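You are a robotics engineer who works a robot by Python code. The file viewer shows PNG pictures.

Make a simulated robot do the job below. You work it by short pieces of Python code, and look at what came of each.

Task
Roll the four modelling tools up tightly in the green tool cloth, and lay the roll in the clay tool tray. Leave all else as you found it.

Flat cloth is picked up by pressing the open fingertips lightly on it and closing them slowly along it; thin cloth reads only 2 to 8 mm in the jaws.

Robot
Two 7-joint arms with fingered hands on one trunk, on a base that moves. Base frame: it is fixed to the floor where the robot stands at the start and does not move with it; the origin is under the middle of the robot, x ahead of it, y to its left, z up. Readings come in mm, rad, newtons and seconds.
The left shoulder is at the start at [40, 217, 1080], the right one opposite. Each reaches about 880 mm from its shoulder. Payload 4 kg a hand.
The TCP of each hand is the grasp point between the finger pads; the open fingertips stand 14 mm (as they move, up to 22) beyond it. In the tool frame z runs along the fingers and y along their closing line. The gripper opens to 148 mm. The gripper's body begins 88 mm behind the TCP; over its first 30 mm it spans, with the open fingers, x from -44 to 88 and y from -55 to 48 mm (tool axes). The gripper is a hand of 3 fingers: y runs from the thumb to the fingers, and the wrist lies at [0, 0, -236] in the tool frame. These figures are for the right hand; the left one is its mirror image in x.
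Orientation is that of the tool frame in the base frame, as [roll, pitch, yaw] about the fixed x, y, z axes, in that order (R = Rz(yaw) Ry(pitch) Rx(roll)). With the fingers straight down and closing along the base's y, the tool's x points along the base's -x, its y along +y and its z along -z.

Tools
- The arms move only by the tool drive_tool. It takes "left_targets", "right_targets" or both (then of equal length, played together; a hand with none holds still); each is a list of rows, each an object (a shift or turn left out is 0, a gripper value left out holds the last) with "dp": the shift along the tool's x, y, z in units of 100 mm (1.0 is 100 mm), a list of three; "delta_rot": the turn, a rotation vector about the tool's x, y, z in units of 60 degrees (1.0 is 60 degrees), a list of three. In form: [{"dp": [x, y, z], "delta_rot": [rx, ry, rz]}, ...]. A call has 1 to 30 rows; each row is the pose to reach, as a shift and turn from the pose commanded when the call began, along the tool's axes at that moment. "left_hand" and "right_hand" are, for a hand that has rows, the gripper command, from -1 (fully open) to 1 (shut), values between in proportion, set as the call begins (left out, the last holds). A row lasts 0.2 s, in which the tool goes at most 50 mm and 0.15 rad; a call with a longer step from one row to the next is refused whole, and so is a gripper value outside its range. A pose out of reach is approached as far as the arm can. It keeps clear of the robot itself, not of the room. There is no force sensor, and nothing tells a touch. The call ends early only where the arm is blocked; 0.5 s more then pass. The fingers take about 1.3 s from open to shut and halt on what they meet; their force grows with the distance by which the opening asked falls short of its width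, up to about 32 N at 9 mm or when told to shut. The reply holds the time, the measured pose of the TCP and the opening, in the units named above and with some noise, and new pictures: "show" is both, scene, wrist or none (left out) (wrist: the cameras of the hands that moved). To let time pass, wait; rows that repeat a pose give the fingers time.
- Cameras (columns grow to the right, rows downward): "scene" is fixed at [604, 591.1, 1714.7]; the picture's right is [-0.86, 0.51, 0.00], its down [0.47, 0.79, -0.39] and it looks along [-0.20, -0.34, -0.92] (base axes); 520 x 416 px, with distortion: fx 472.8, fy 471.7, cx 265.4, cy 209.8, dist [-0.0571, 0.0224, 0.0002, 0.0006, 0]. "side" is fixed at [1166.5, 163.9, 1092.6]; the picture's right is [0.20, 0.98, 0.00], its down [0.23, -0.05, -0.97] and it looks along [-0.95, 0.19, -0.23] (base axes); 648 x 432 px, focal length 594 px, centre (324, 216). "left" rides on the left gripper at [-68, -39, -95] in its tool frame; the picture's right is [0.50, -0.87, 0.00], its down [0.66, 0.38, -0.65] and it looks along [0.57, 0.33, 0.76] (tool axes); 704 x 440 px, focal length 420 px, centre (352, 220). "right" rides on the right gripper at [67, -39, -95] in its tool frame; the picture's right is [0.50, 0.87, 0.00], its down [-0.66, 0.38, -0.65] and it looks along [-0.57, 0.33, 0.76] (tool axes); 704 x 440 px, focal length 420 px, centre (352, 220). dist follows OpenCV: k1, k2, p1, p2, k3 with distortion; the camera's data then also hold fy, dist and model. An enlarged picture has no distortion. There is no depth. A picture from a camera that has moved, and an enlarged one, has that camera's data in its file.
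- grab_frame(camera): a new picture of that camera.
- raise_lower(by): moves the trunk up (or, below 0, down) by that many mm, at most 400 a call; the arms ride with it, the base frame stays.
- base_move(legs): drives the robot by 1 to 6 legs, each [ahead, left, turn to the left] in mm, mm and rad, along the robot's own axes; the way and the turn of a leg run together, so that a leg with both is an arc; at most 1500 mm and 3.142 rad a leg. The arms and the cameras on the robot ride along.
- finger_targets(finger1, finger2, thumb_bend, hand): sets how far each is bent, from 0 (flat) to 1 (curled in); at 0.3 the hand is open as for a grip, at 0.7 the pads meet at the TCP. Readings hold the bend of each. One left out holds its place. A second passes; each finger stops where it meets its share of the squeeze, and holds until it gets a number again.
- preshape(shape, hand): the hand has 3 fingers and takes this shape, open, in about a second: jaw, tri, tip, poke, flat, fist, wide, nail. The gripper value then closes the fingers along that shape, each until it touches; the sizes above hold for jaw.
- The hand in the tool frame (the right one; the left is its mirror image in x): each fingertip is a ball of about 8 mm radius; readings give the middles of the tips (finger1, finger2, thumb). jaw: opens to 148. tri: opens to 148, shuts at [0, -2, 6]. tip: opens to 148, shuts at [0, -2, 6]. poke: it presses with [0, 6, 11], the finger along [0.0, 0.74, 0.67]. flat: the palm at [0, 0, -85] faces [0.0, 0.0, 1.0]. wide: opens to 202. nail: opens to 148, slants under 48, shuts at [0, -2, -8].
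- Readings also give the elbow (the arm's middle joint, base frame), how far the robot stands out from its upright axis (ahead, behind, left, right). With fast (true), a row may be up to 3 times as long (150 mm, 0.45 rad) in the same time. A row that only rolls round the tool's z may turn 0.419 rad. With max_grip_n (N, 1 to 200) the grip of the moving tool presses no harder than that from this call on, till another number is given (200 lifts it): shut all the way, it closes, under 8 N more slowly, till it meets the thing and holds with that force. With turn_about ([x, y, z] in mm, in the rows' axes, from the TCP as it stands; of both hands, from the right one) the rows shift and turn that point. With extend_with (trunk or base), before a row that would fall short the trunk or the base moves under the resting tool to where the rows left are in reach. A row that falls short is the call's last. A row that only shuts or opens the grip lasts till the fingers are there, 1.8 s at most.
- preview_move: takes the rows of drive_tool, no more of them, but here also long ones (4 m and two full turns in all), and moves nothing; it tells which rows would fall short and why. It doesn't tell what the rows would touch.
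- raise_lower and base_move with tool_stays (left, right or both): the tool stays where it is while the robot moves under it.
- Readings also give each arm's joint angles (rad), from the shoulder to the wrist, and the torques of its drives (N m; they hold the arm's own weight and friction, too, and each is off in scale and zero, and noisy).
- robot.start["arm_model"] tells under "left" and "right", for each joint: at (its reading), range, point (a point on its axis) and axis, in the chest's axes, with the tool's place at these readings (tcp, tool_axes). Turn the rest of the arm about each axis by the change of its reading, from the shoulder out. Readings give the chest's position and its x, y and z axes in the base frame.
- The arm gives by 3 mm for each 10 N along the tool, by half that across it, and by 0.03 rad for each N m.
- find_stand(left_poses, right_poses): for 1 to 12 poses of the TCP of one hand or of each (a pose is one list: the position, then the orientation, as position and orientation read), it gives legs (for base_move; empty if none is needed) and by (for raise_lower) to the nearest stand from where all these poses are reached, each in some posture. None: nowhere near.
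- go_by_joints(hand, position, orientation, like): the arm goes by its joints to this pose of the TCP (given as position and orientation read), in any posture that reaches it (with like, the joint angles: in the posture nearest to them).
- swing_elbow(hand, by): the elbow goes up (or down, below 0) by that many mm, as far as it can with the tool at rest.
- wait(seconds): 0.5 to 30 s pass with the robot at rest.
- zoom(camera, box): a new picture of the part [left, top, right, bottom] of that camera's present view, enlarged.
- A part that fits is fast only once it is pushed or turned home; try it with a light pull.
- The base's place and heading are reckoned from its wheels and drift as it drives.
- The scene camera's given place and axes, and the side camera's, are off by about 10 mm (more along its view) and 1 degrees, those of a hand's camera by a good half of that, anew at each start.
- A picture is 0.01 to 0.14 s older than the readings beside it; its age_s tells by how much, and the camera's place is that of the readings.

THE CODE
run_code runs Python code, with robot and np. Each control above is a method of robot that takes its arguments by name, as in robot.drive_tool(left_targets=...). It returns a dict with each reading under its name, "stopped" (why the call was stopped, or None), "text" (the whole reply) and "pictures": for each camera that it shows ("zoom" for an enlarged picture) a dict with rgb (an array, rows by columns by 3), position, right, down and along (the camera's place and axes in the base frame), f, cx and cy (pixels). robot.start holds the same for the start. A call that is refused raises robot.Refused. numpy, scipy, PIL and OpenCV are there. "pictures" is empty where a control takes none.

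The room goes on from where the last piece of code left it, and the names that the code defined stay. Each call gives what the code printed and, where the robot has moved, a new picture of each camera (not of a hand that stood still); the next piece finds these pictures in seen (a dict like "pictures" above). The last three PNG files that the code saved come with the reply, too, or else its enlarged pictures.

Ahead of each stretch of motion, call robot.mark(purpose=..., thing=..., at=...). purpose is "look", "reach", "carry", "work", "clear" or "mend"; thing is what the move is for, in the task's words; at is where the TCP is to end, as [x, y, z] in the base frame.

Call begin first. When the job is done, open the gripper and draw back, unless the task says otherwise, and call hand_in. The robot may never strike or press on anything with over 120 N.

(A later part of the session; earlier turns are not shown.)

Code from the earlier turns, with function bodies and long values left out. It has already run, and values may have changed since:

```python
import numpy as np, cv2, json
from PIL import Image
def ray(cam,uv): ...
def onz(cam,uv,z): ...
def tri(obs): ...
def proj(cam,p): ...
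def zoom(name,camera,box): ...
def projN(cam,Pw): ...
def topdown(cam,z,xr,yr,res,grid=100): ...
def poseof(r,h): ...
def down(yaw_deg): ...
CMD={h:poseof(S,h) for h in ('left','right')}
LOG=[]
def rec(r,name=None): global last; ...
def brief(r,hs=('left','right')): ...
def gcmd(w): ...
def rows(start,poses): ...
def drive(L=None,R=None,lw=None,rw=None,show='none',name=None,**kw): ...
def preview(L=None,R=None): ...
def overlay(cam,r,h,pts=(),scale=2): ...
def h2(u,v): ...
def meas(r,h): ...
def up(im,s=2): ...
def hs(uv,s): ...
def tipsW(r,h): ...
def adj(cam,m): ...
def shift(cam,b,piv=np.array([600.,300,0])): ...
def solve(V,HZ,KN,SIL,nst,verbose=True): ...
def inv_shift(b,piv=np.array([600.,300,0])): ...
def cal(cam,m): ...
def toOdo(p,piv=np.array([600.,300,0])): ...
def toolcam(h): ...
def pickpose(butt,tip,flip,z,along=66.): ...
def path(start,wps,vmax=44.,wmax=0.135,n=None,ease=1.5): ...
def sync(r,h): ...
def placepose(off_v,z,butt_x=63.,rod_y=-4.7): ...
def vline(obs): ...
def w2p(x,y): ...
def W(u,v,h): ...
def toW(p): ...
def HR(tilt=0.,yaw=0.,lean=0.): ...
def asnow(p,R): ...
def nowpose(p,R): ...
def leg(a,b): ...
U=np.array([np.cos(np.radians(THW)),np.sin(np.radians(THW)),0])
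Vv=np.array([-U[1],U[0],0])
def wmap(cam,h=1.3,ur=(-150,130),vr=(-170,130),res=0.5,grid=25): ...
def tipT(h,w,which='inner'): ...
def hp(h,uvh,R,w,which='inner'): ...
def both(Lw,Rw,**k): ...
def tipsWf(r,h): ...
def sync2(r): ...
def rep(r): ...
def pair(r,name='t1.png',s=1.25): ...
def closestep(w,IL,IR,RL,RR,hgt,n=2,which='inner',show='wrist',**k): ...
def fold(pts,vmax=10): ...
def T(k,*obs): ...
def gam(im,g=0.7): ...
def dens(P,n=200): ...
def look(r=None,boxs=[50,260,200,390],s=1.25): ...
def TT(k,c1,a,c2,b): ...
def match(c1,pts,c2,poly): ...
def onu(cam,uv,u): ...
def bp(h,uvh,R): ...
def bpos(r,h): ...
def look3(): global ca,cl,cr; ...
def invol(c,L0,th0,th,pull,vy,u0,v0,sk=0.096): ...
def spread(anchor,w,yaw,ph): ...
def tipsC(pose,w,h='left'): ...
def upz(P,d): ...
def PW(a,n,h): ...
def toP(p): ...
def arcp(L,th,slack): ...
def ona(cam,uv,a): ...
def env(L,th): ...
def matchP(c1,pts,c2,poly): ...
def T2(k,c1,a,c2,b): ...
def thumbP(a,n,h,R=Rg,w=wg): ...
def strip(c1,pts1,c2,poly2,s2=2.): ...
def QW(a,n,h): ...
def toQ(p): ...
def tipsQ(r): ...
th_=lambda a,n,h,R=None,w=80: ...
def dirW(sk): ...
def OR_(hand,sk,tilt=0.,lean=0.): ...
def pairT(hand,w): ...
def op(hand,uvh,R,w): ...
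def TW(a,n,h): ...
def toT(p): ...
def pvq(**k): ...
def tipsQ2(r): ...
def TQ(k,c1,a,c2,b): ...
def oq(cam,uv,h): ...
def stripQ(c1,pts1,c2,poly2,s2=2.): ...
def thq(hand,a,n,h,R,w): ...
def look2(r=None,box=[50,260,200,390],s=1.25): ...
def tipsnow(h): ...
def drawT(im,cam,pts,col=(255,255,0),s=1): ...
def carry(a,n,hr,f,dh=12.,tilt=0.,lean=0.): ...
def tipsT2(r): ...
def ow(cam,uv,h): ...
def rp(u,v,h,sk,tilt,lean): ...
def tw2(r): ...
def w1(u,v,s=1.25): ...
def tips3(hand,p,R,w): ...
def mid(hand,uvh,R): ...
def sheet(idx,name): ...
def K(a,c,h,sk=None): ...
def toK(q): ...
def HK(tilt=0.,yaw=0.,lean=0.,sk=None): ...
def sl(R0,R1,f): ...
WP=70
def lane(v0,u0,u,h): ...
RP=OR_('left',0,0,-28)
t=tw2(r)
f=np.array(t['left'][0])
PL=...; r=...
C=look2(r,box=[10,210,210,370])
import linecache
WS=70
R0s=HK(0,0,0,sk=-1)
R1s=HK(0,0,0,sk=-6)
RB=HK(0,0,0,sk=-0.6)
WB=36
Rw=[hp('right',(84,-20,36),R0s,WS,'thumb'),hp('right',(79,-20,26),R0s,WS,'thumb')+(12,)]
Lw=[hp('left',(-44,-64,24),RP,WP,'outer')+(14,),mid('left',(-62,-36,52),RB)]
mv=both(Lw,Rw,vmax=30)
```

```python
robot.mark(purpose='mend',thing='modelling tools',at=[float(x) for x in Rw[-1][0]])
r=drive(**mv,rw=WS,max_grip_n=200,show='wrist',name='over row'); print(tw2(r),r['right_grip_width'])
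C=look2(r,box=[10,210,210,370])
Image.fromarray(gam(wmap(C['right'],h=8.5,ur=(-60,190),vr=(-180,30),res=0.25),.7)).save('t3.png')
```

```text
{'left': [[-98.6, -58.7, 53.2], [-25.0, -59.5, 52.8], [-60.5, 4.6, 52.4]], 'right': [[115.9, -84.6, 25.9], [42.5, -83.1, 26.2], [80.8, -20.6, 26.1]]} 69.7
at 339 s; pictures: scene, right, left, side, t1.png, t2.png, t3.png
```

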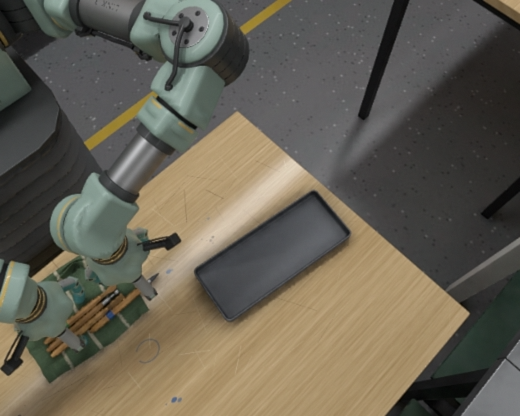

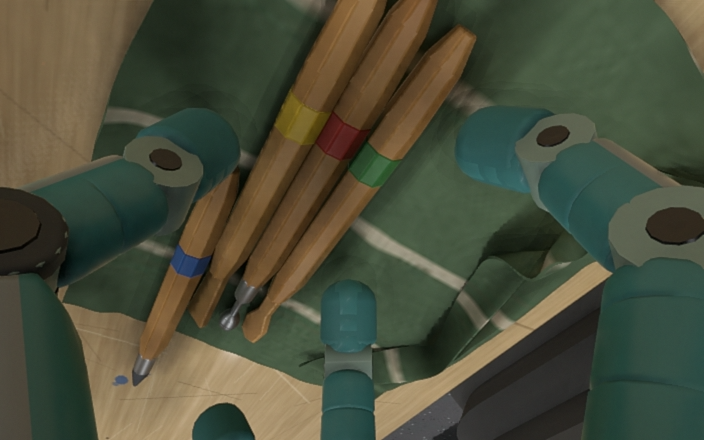

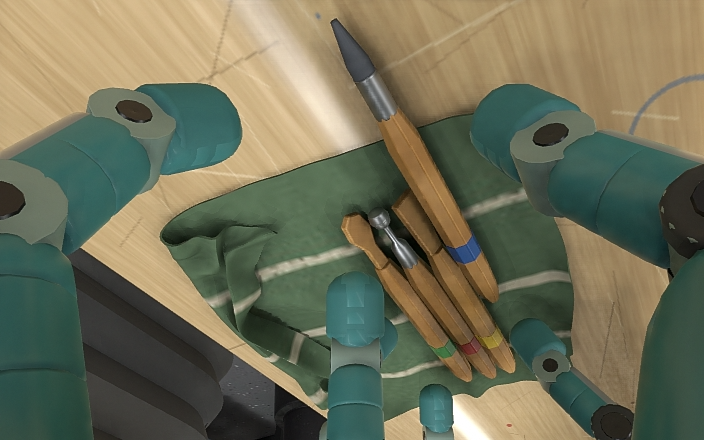

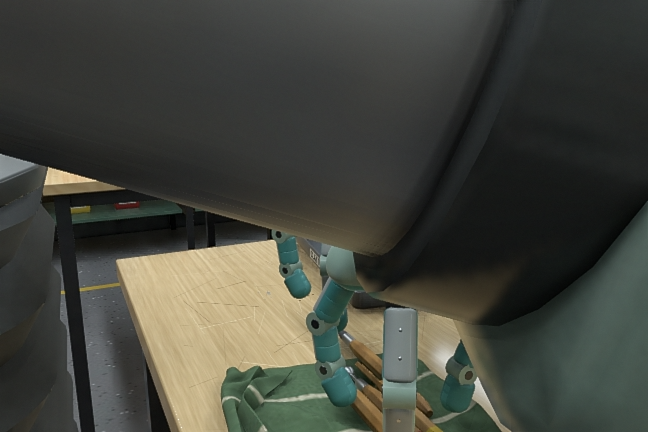

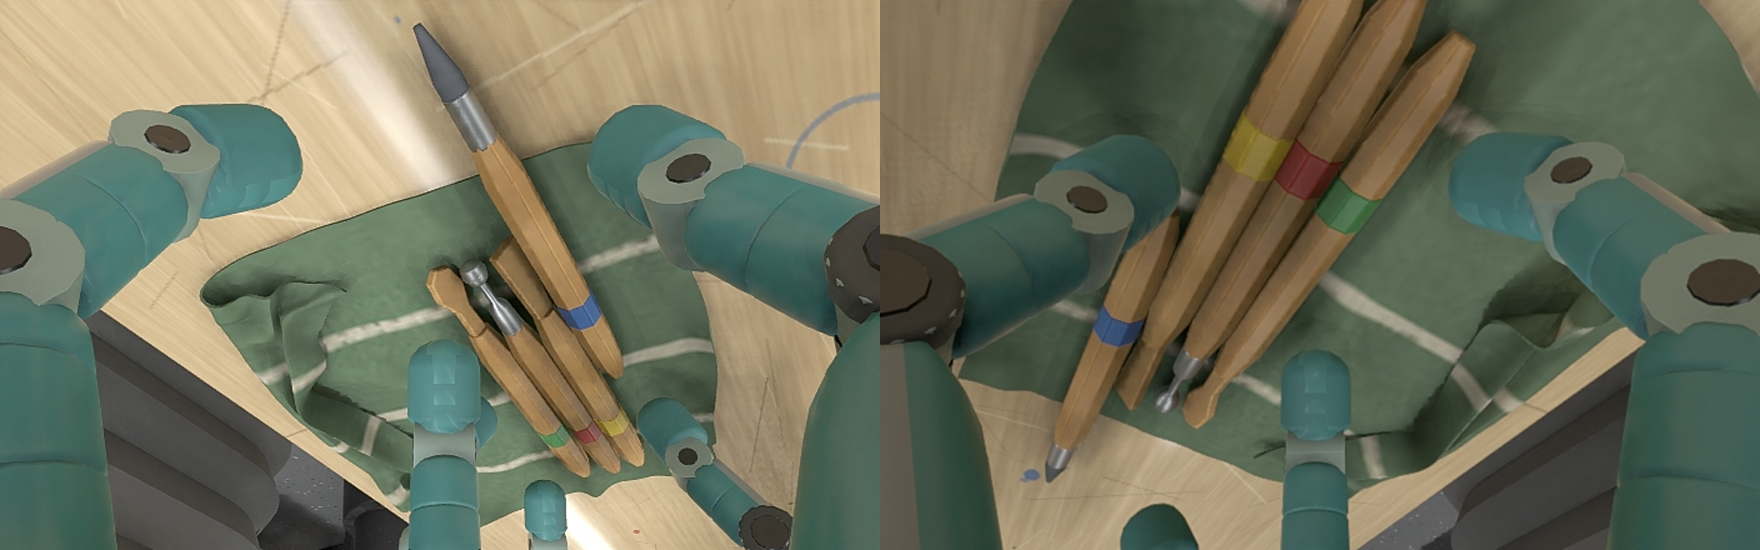

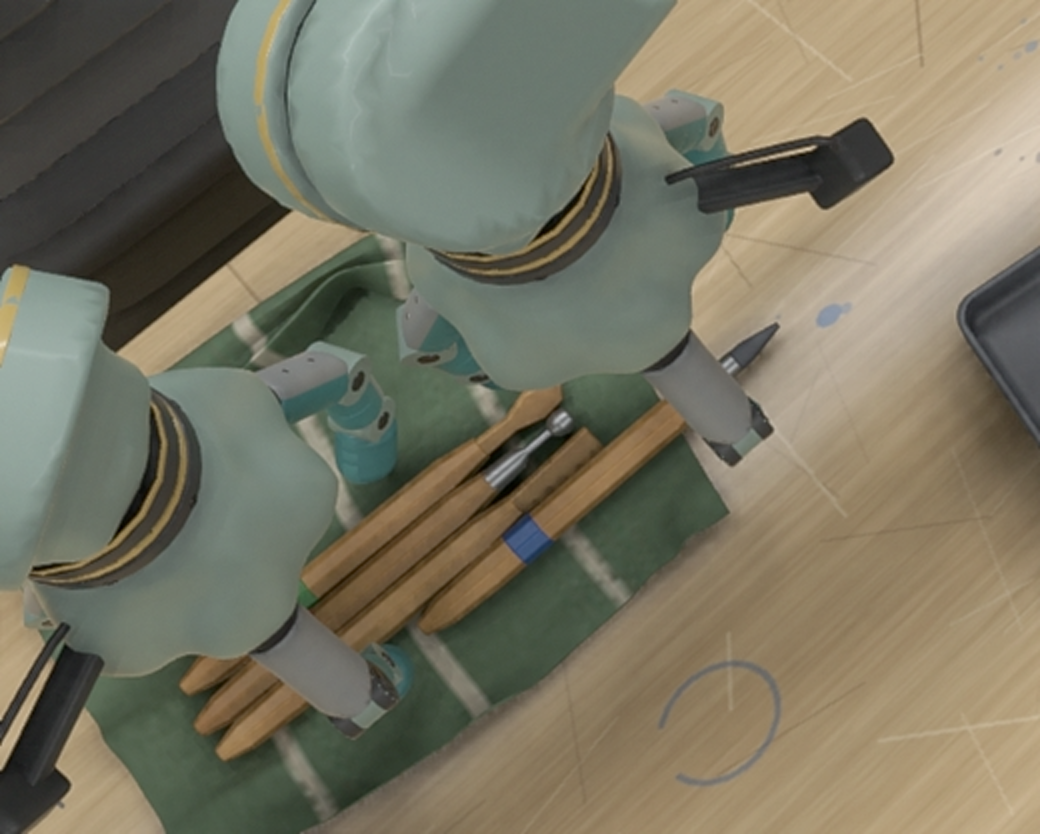

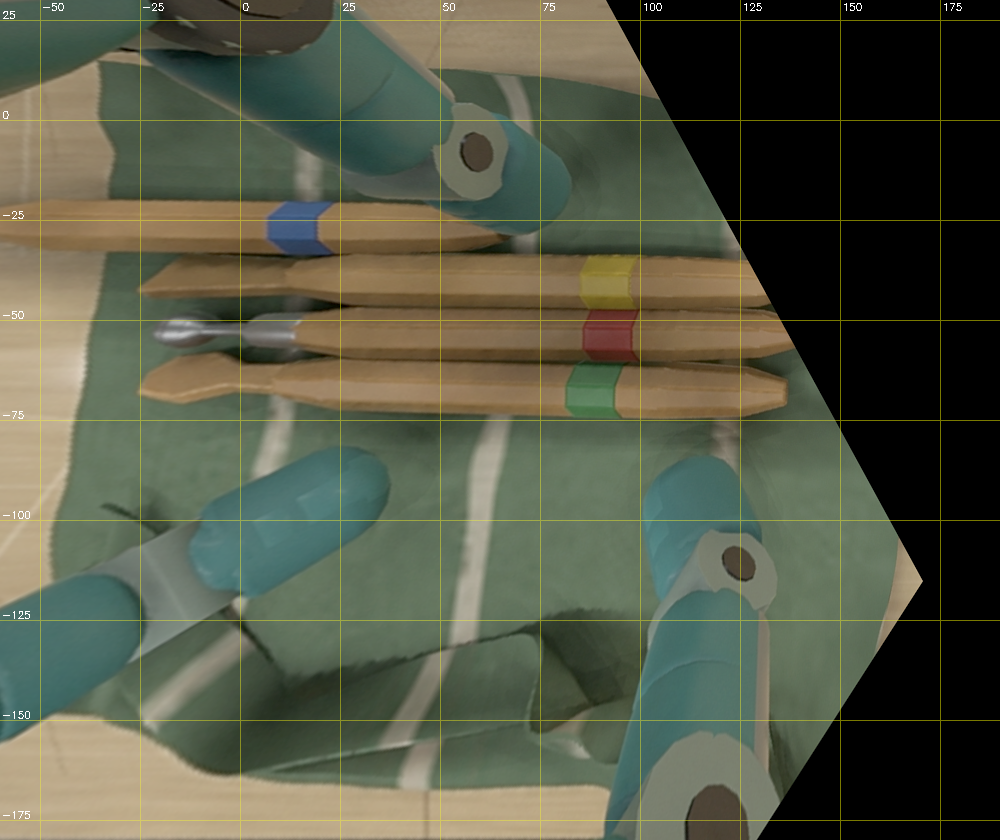

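```python
Rw=[hp('right',(78,-21,12.8),R0s,WS,'thumb')+(8,),hp('right',(77.5,-48.5,12.8),R1s,WS,'thumb')+(6,)]
PR=path(CMD['right'],Rw); PL=[CMD['left']]*len(PR)
robot.mark(purpose='mend',thing='modelling tools',at=[float(x) for x in Rw[-1][0]])
r=drive(L=PL,R=PR,lw=WB,max_grip_n=200,show='wrist',name='slide row'); print(tw2(r),r['left_grip_width'])
C=look2(r,box=[10,210,210,370])
Image.fromarray(gam(wmap(C['right'],h=8.5,ur=(-60,190),vr=(-180,30),res=0.25),.7)).save('t3.png')
```

```text
{'left': [[-82.9, -49.7, 52.9], [-39.7, -50.2, 53.8], [-60.4, -10.2, 53.6]], 'right': [[107.5, -115.3, 11.4], [34.5, -107.9, 11.8], [78.1, -48.6, 12.0]]} 35.4
at 341 s; pictures: scene, right, left, side, t1.png, t2.png, t3.png
```

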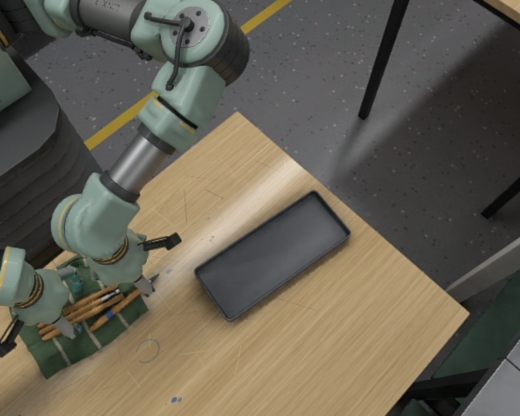

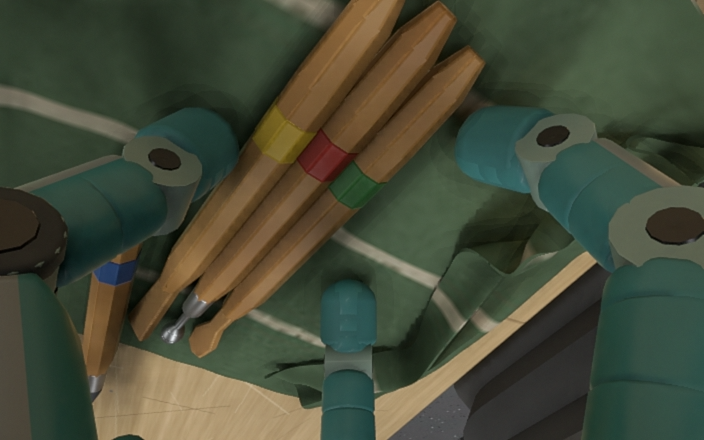

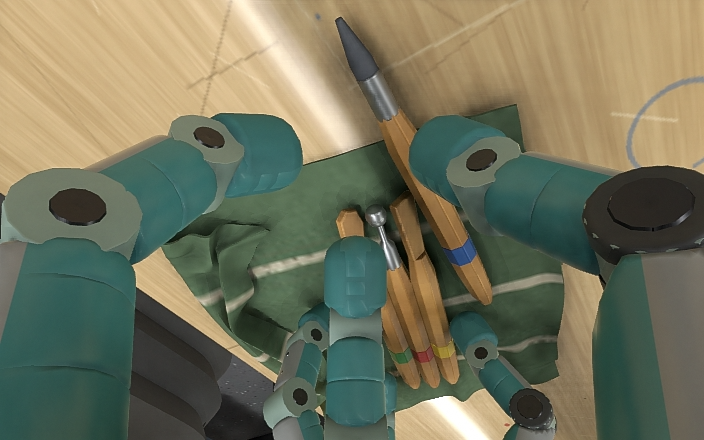

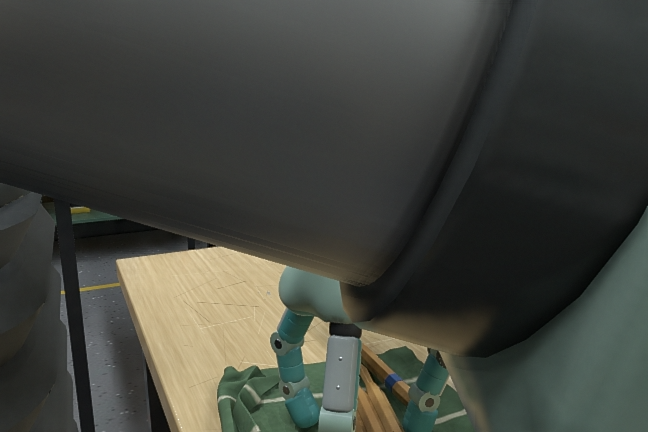

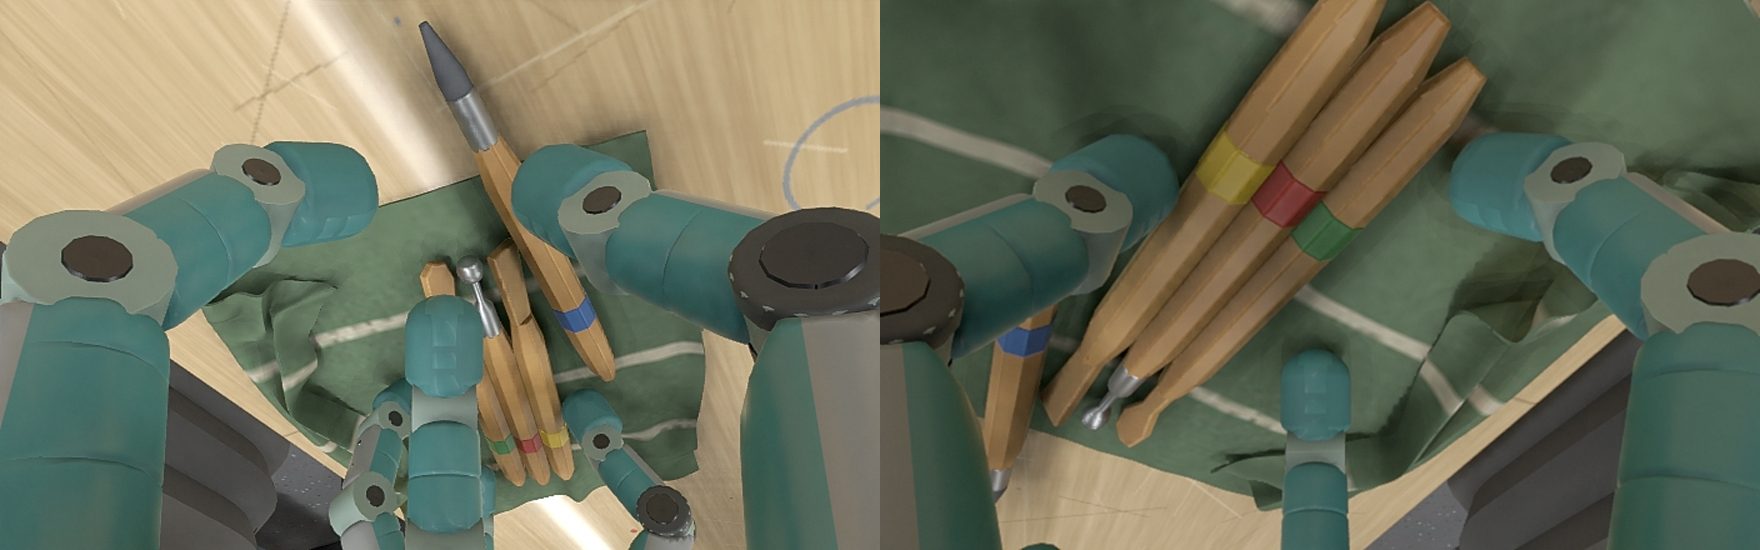

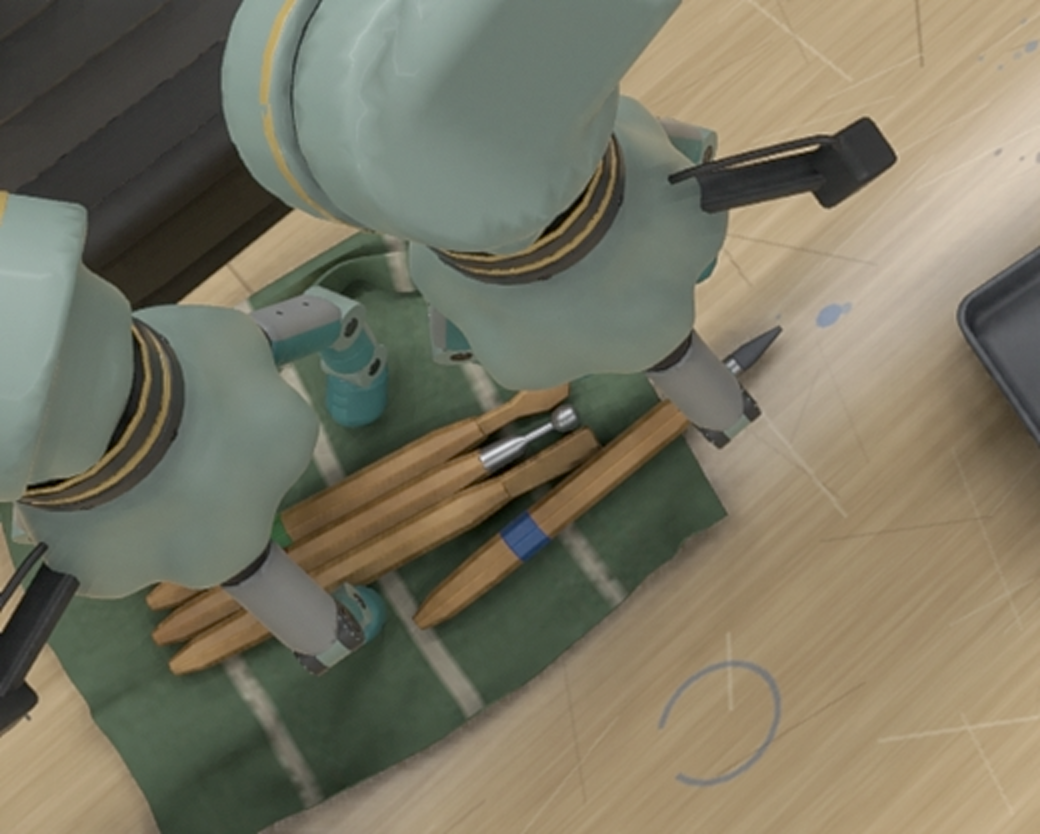

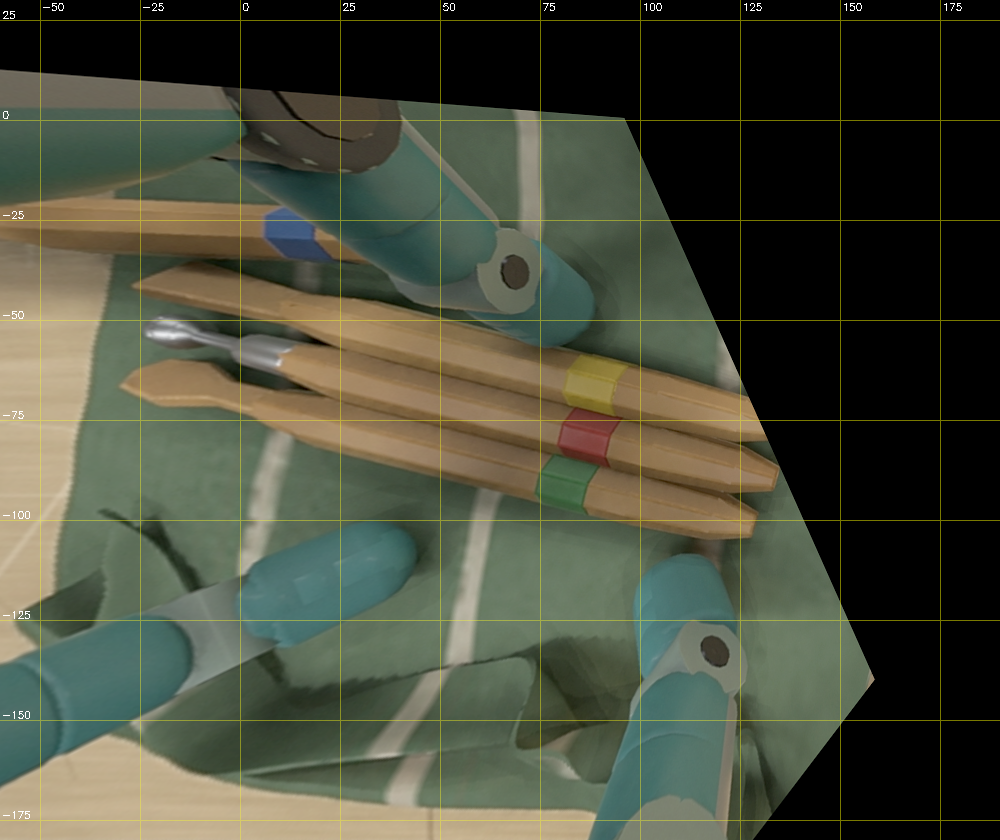

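```python
p0,R0=CMD['right']; R2s=HK(0,0,0,sk=-6.5)
PR=path(CMD['right'],[(p0+2*U-4.5*Vv,R2s)],n=4)+[(p0+2*U-4.5*Vv,R2s)]*2
r=drive(R=PR,rw=57,max_grip_n=3,show='wrist',name='square row'); print(tw2(r),r['right_grip_width'])
C=look2(r,box=[10,210,210,370])
Image.fromarray(gam(wmap(C['scene'],h=8.5,ur=(-140,200),vr=(-200,50),res=0.33),.7)).save('t3.png')
```

```text
{'left': [[-83.1, -49.5, 52.4], [-39.9, -50.0, 53.4], [-60.6, -10.0, 53.2]], 'right': [[103.8, -116.5, 12.0], [41.6, -109.4, 12.1], [78.5, -58.7, 12.6]]} 56.5
at 342 s; pictures: scene, right, side, t1.png, t2.png, t3.png
```

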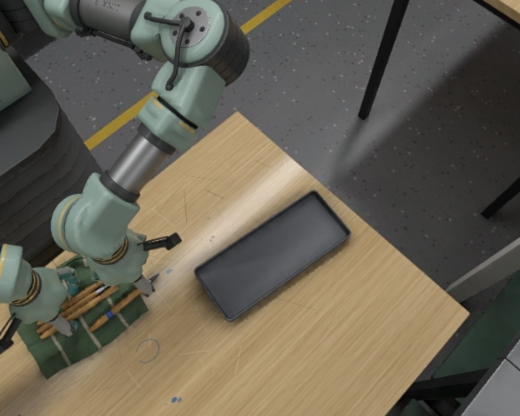

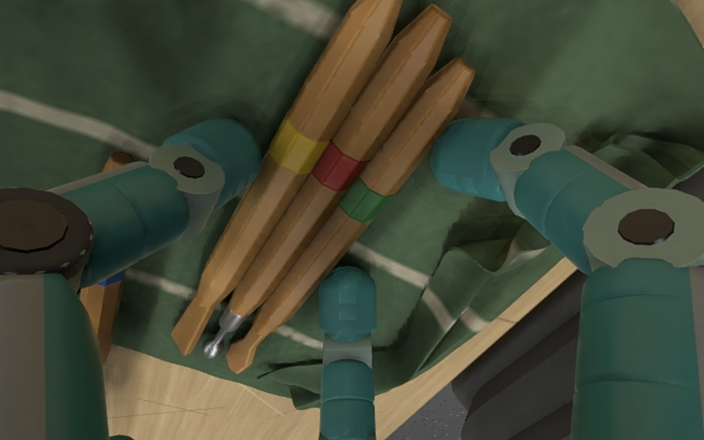

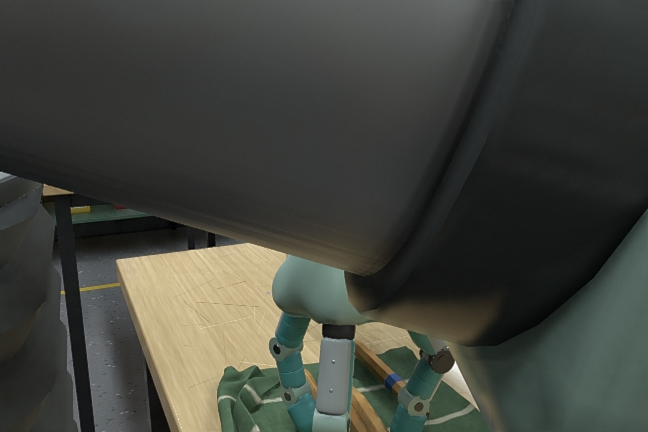

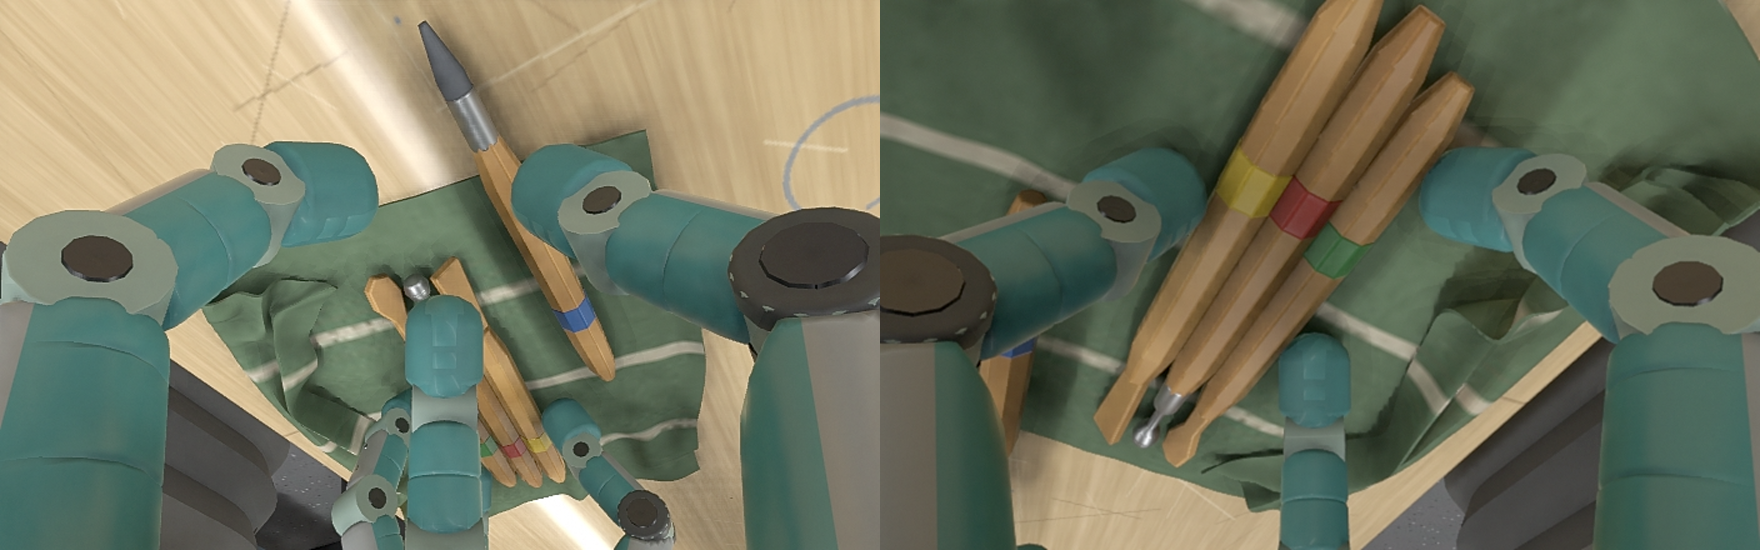

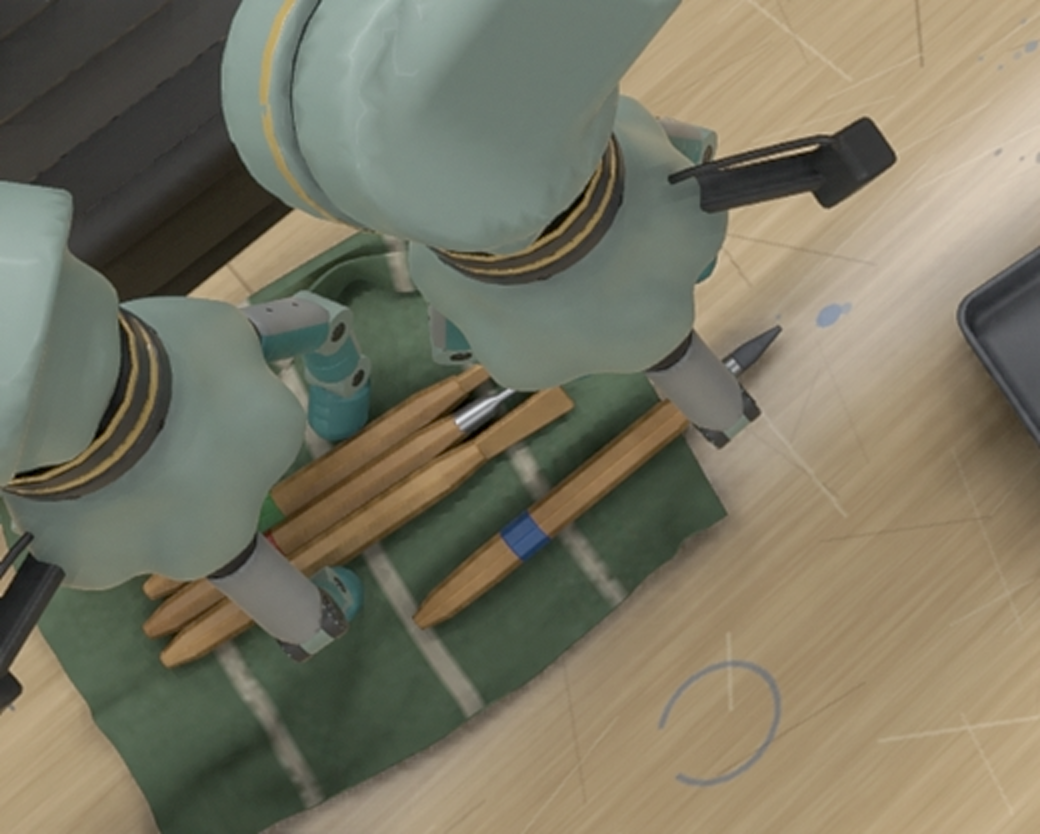

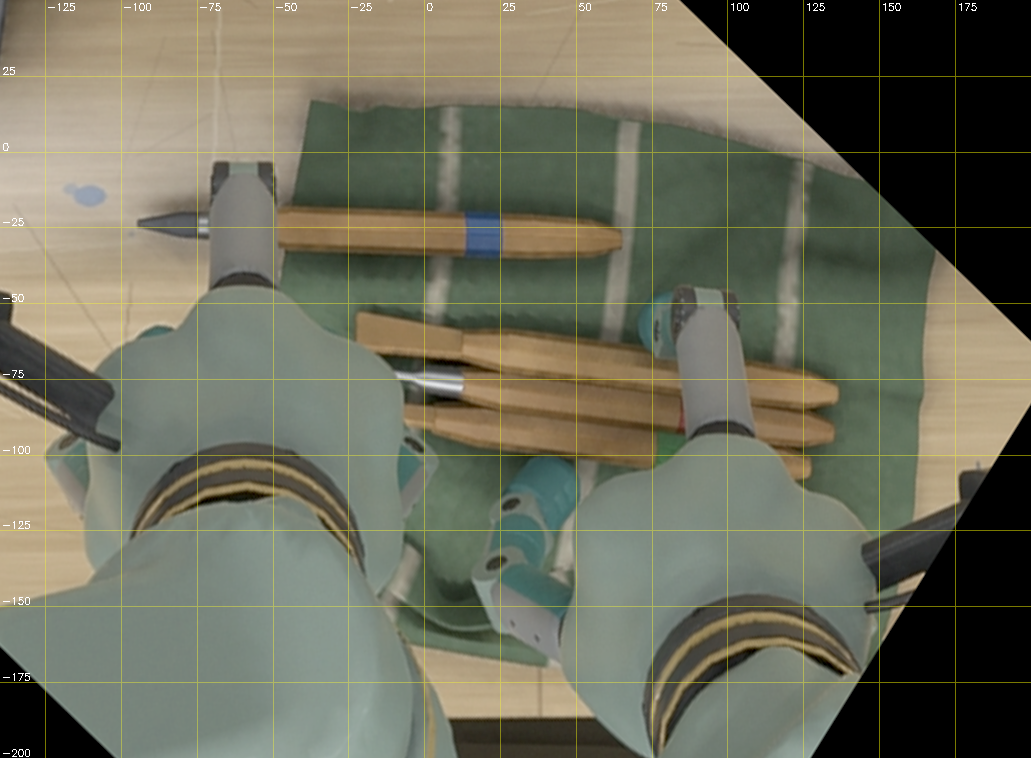

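```python
cS=C['scene']
Btip=np.array(ow(cS,h2(781,328),8.5)); Bbutt=np.array(ow(cS,h2(418,622),8.5)); print(Btip,Bbutt)
BtL=np.array(ow(C['left'],w1(423,23),8.5)); BbL=np.array(ow(C['left'],w1(608,376),8.5)); print(BtL,BbL)
dB=(Btip-Bbutt)/np.linalg.norm(Btip-Bbutt); skB=np.degrees(np.arctan2(-dB[1],-dB[0])); g=Bbutt+70*dB; print(skB,g)
RB=HK(0,0,0,sk=skB)
pB=lambda h,dv=0: (W(g[0],g[1]+dv,h+6)-RB.apply([0,-5.5,0]),RB)
p0,R0=CMD['right']
r=drive(R=[(p0+[0,0,1.0],R0)]*2,rw=70,max_grip_n=200,name='let go row')
Rw=[(p0+[0,0,22],R0,12),mid('right',(205,-40,58),HK(3,0,0,sk=-9))]
Lw=[pB(28,1.5)]
PR=path(CMD['right'],Rw,vmax=32); PL=[CMD['left']]*2+path(CMD['left'],Lw,n=len(PR)-2)
print(len(PR),pvq(L=PL,R=PR),[round(float(np.linalg.norm(a[0]-b[0]))) for a,b in zip(PL,PR)])
robot.mark(purpose='reach',thing='modelling tool (blue band)',at=[float(x) for x in pB(11)[0]])
r=drive(L=PL,R=PR,show='wrist',name='over B'); print(tw2(r))
C=look2(r,box=[10,210,210,370])
Image.fromarray(gam(wmap(C['left'],h=8.5,ur=(-110,160),vr=(-130,40),res=0.25),.8)).save('t3.png')
```

```text
[-94.7 -22.9   8.5] [ 64.4 -28.9   8.5]
[-94.3 -23.6   8.5] [ 65.  -30.2   8.5]
-2.159722459710038 [ -5.6 -26.3   8.5]
8 every row is in reach [153, 151, 152, 164, 178, 193, 208, 213]
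{'left': [[-27.5, -43.6, 28.2], [15.7, -45.6, 29.1], [-3.7, -4.9, 28.8]], 'right': [[239.9, -66.1, 55.5], [166.5, -54.8, 55.5], [212.9, 1.9, 59.2]]}
at 345 s; pictures: scene, right, left, side, t1.png, t2.png, t3.png
```

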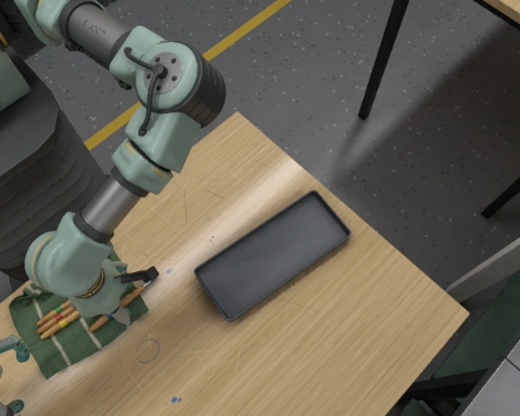

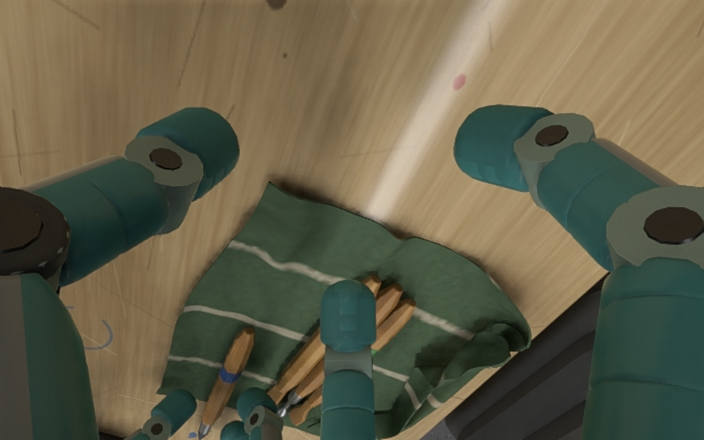

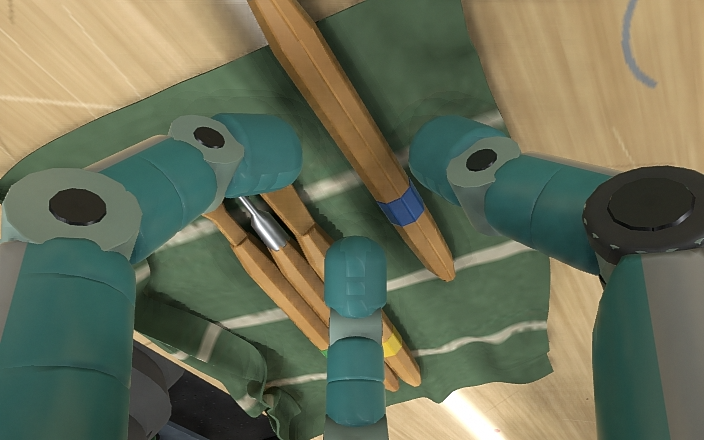

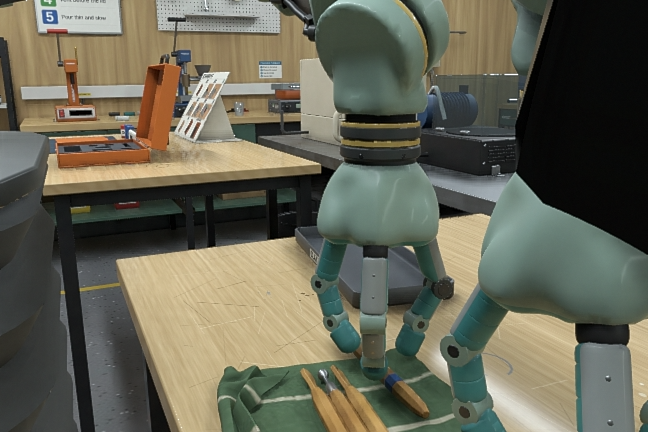

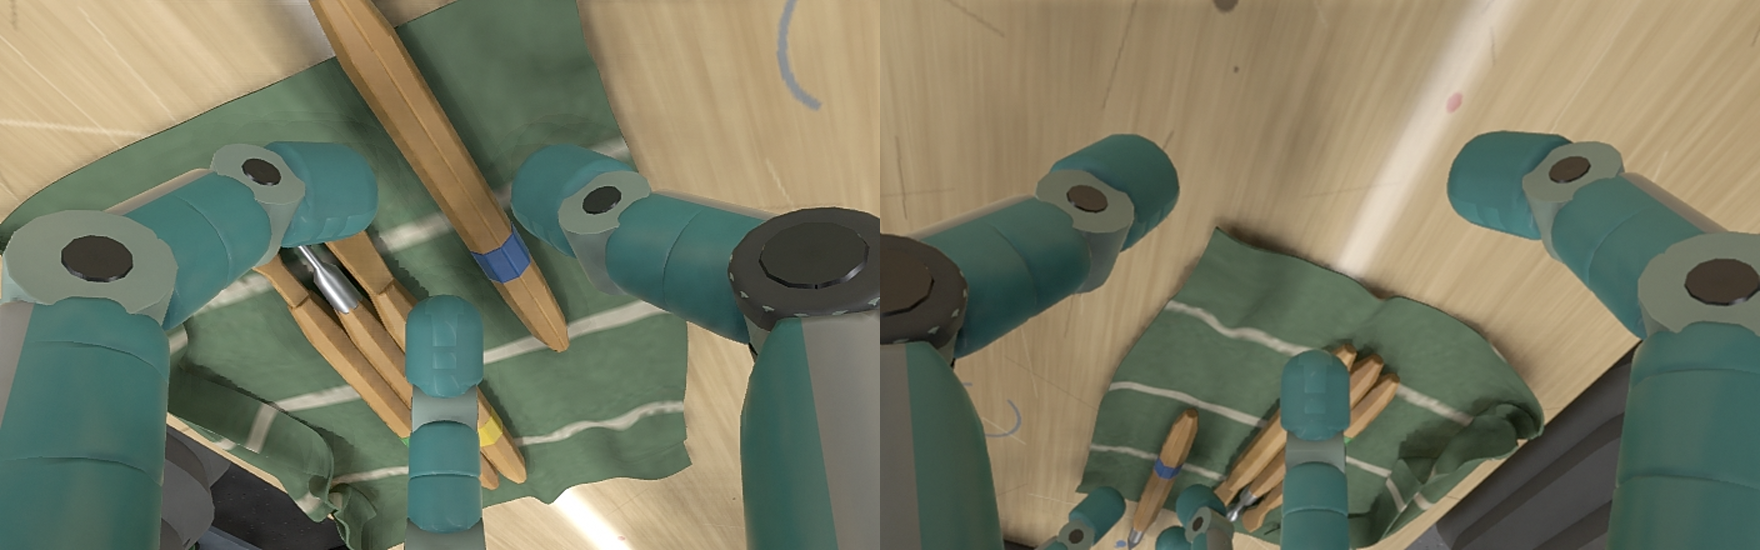

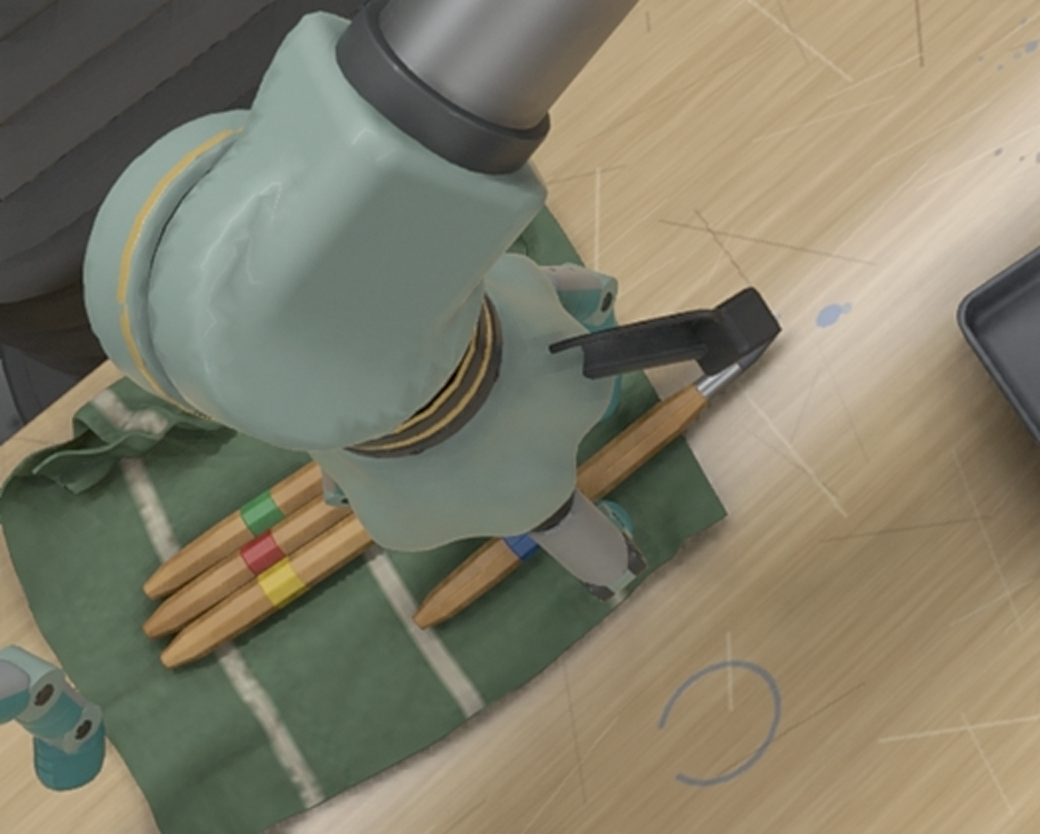

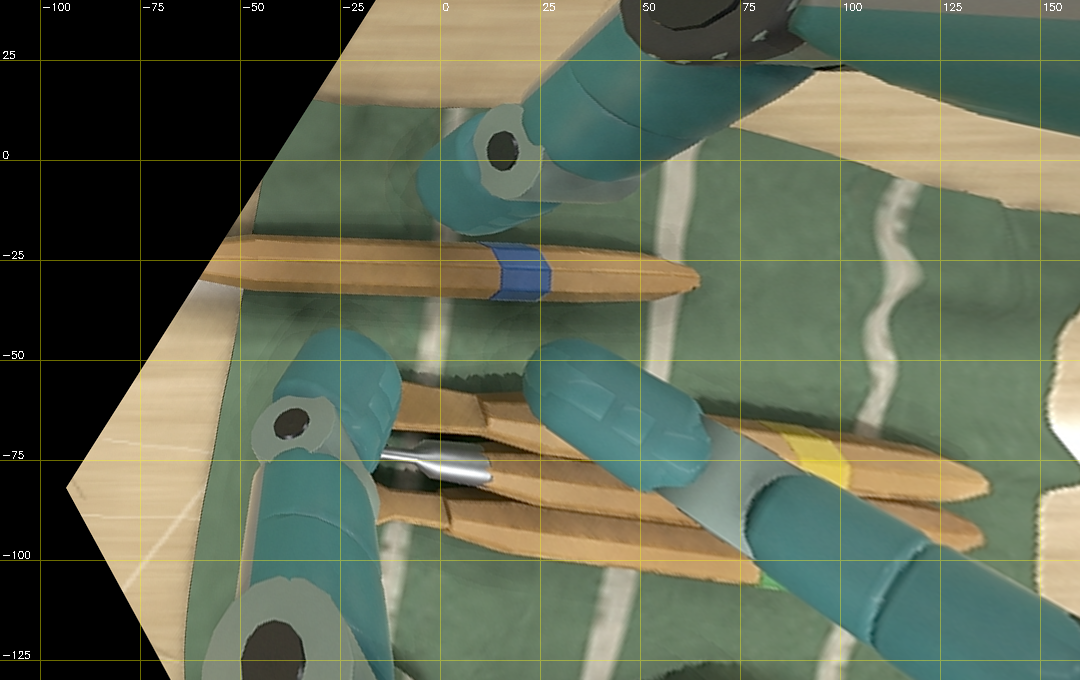

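```python
q=pB(10.0,1.0)
r=drive(L=path(CMD['left'],[q],vmax=8),name='at B2'); print(tw2(r)['left'])
r=drive(L=[q]*4,lw=14,max_grip_n=10,name='close B2'); print(tw2(r)['left'],r['left_grip_width'],r['left_fingertips'])
robot.mark(purpose='carry',thing='modelling tool (blue band)',at=[float(x) for x in W(66,-83,29)])
r=drive(L=path(CMD['left'],[(q[0]+[0,0,8],RB,5),(q[0]+np.array([0,0,28])+10*U,RB,12)]),show='wrist',name='lift B2'); print(tw2(r)['left'],r['left_grip_width'],r['left_fingertips'])
C=look2(r,box=[10,210,210,370])
z=robot.zoom(camera='side',box=[230,280,480,432])['pictures']['zoom']; Image.fromarray(up(gam(z['rgb'],.75),2)).save('t3.png')
```

```text
[[-26.3, -44.6, 10.9], [16.9, -46.5, 11.7], [-2.5, -7.4, 11.1]]
[[-9.4, -39.5, 11.7], [3.7, -40.5, 11.8], [-2.9, -17.2, 9.0]] 19.2 [[-5.7, 6.8, 2.6], [7.4, 7.2, 2.5], [-0.2, -15.8, 5.2]]
[[-1.0, -38.8, 39.9], [12.1, -39.7, 40.0], [5.5, -16.4, 37.2]] 19.3 [[-5.7, 6.8, 2.6], [7.4, 7.2, 2.5], [-0.2, -15.8, 5.2]]
at 350 s; pictures: scene, left, side, t1.png, t2.png, t3.png
```

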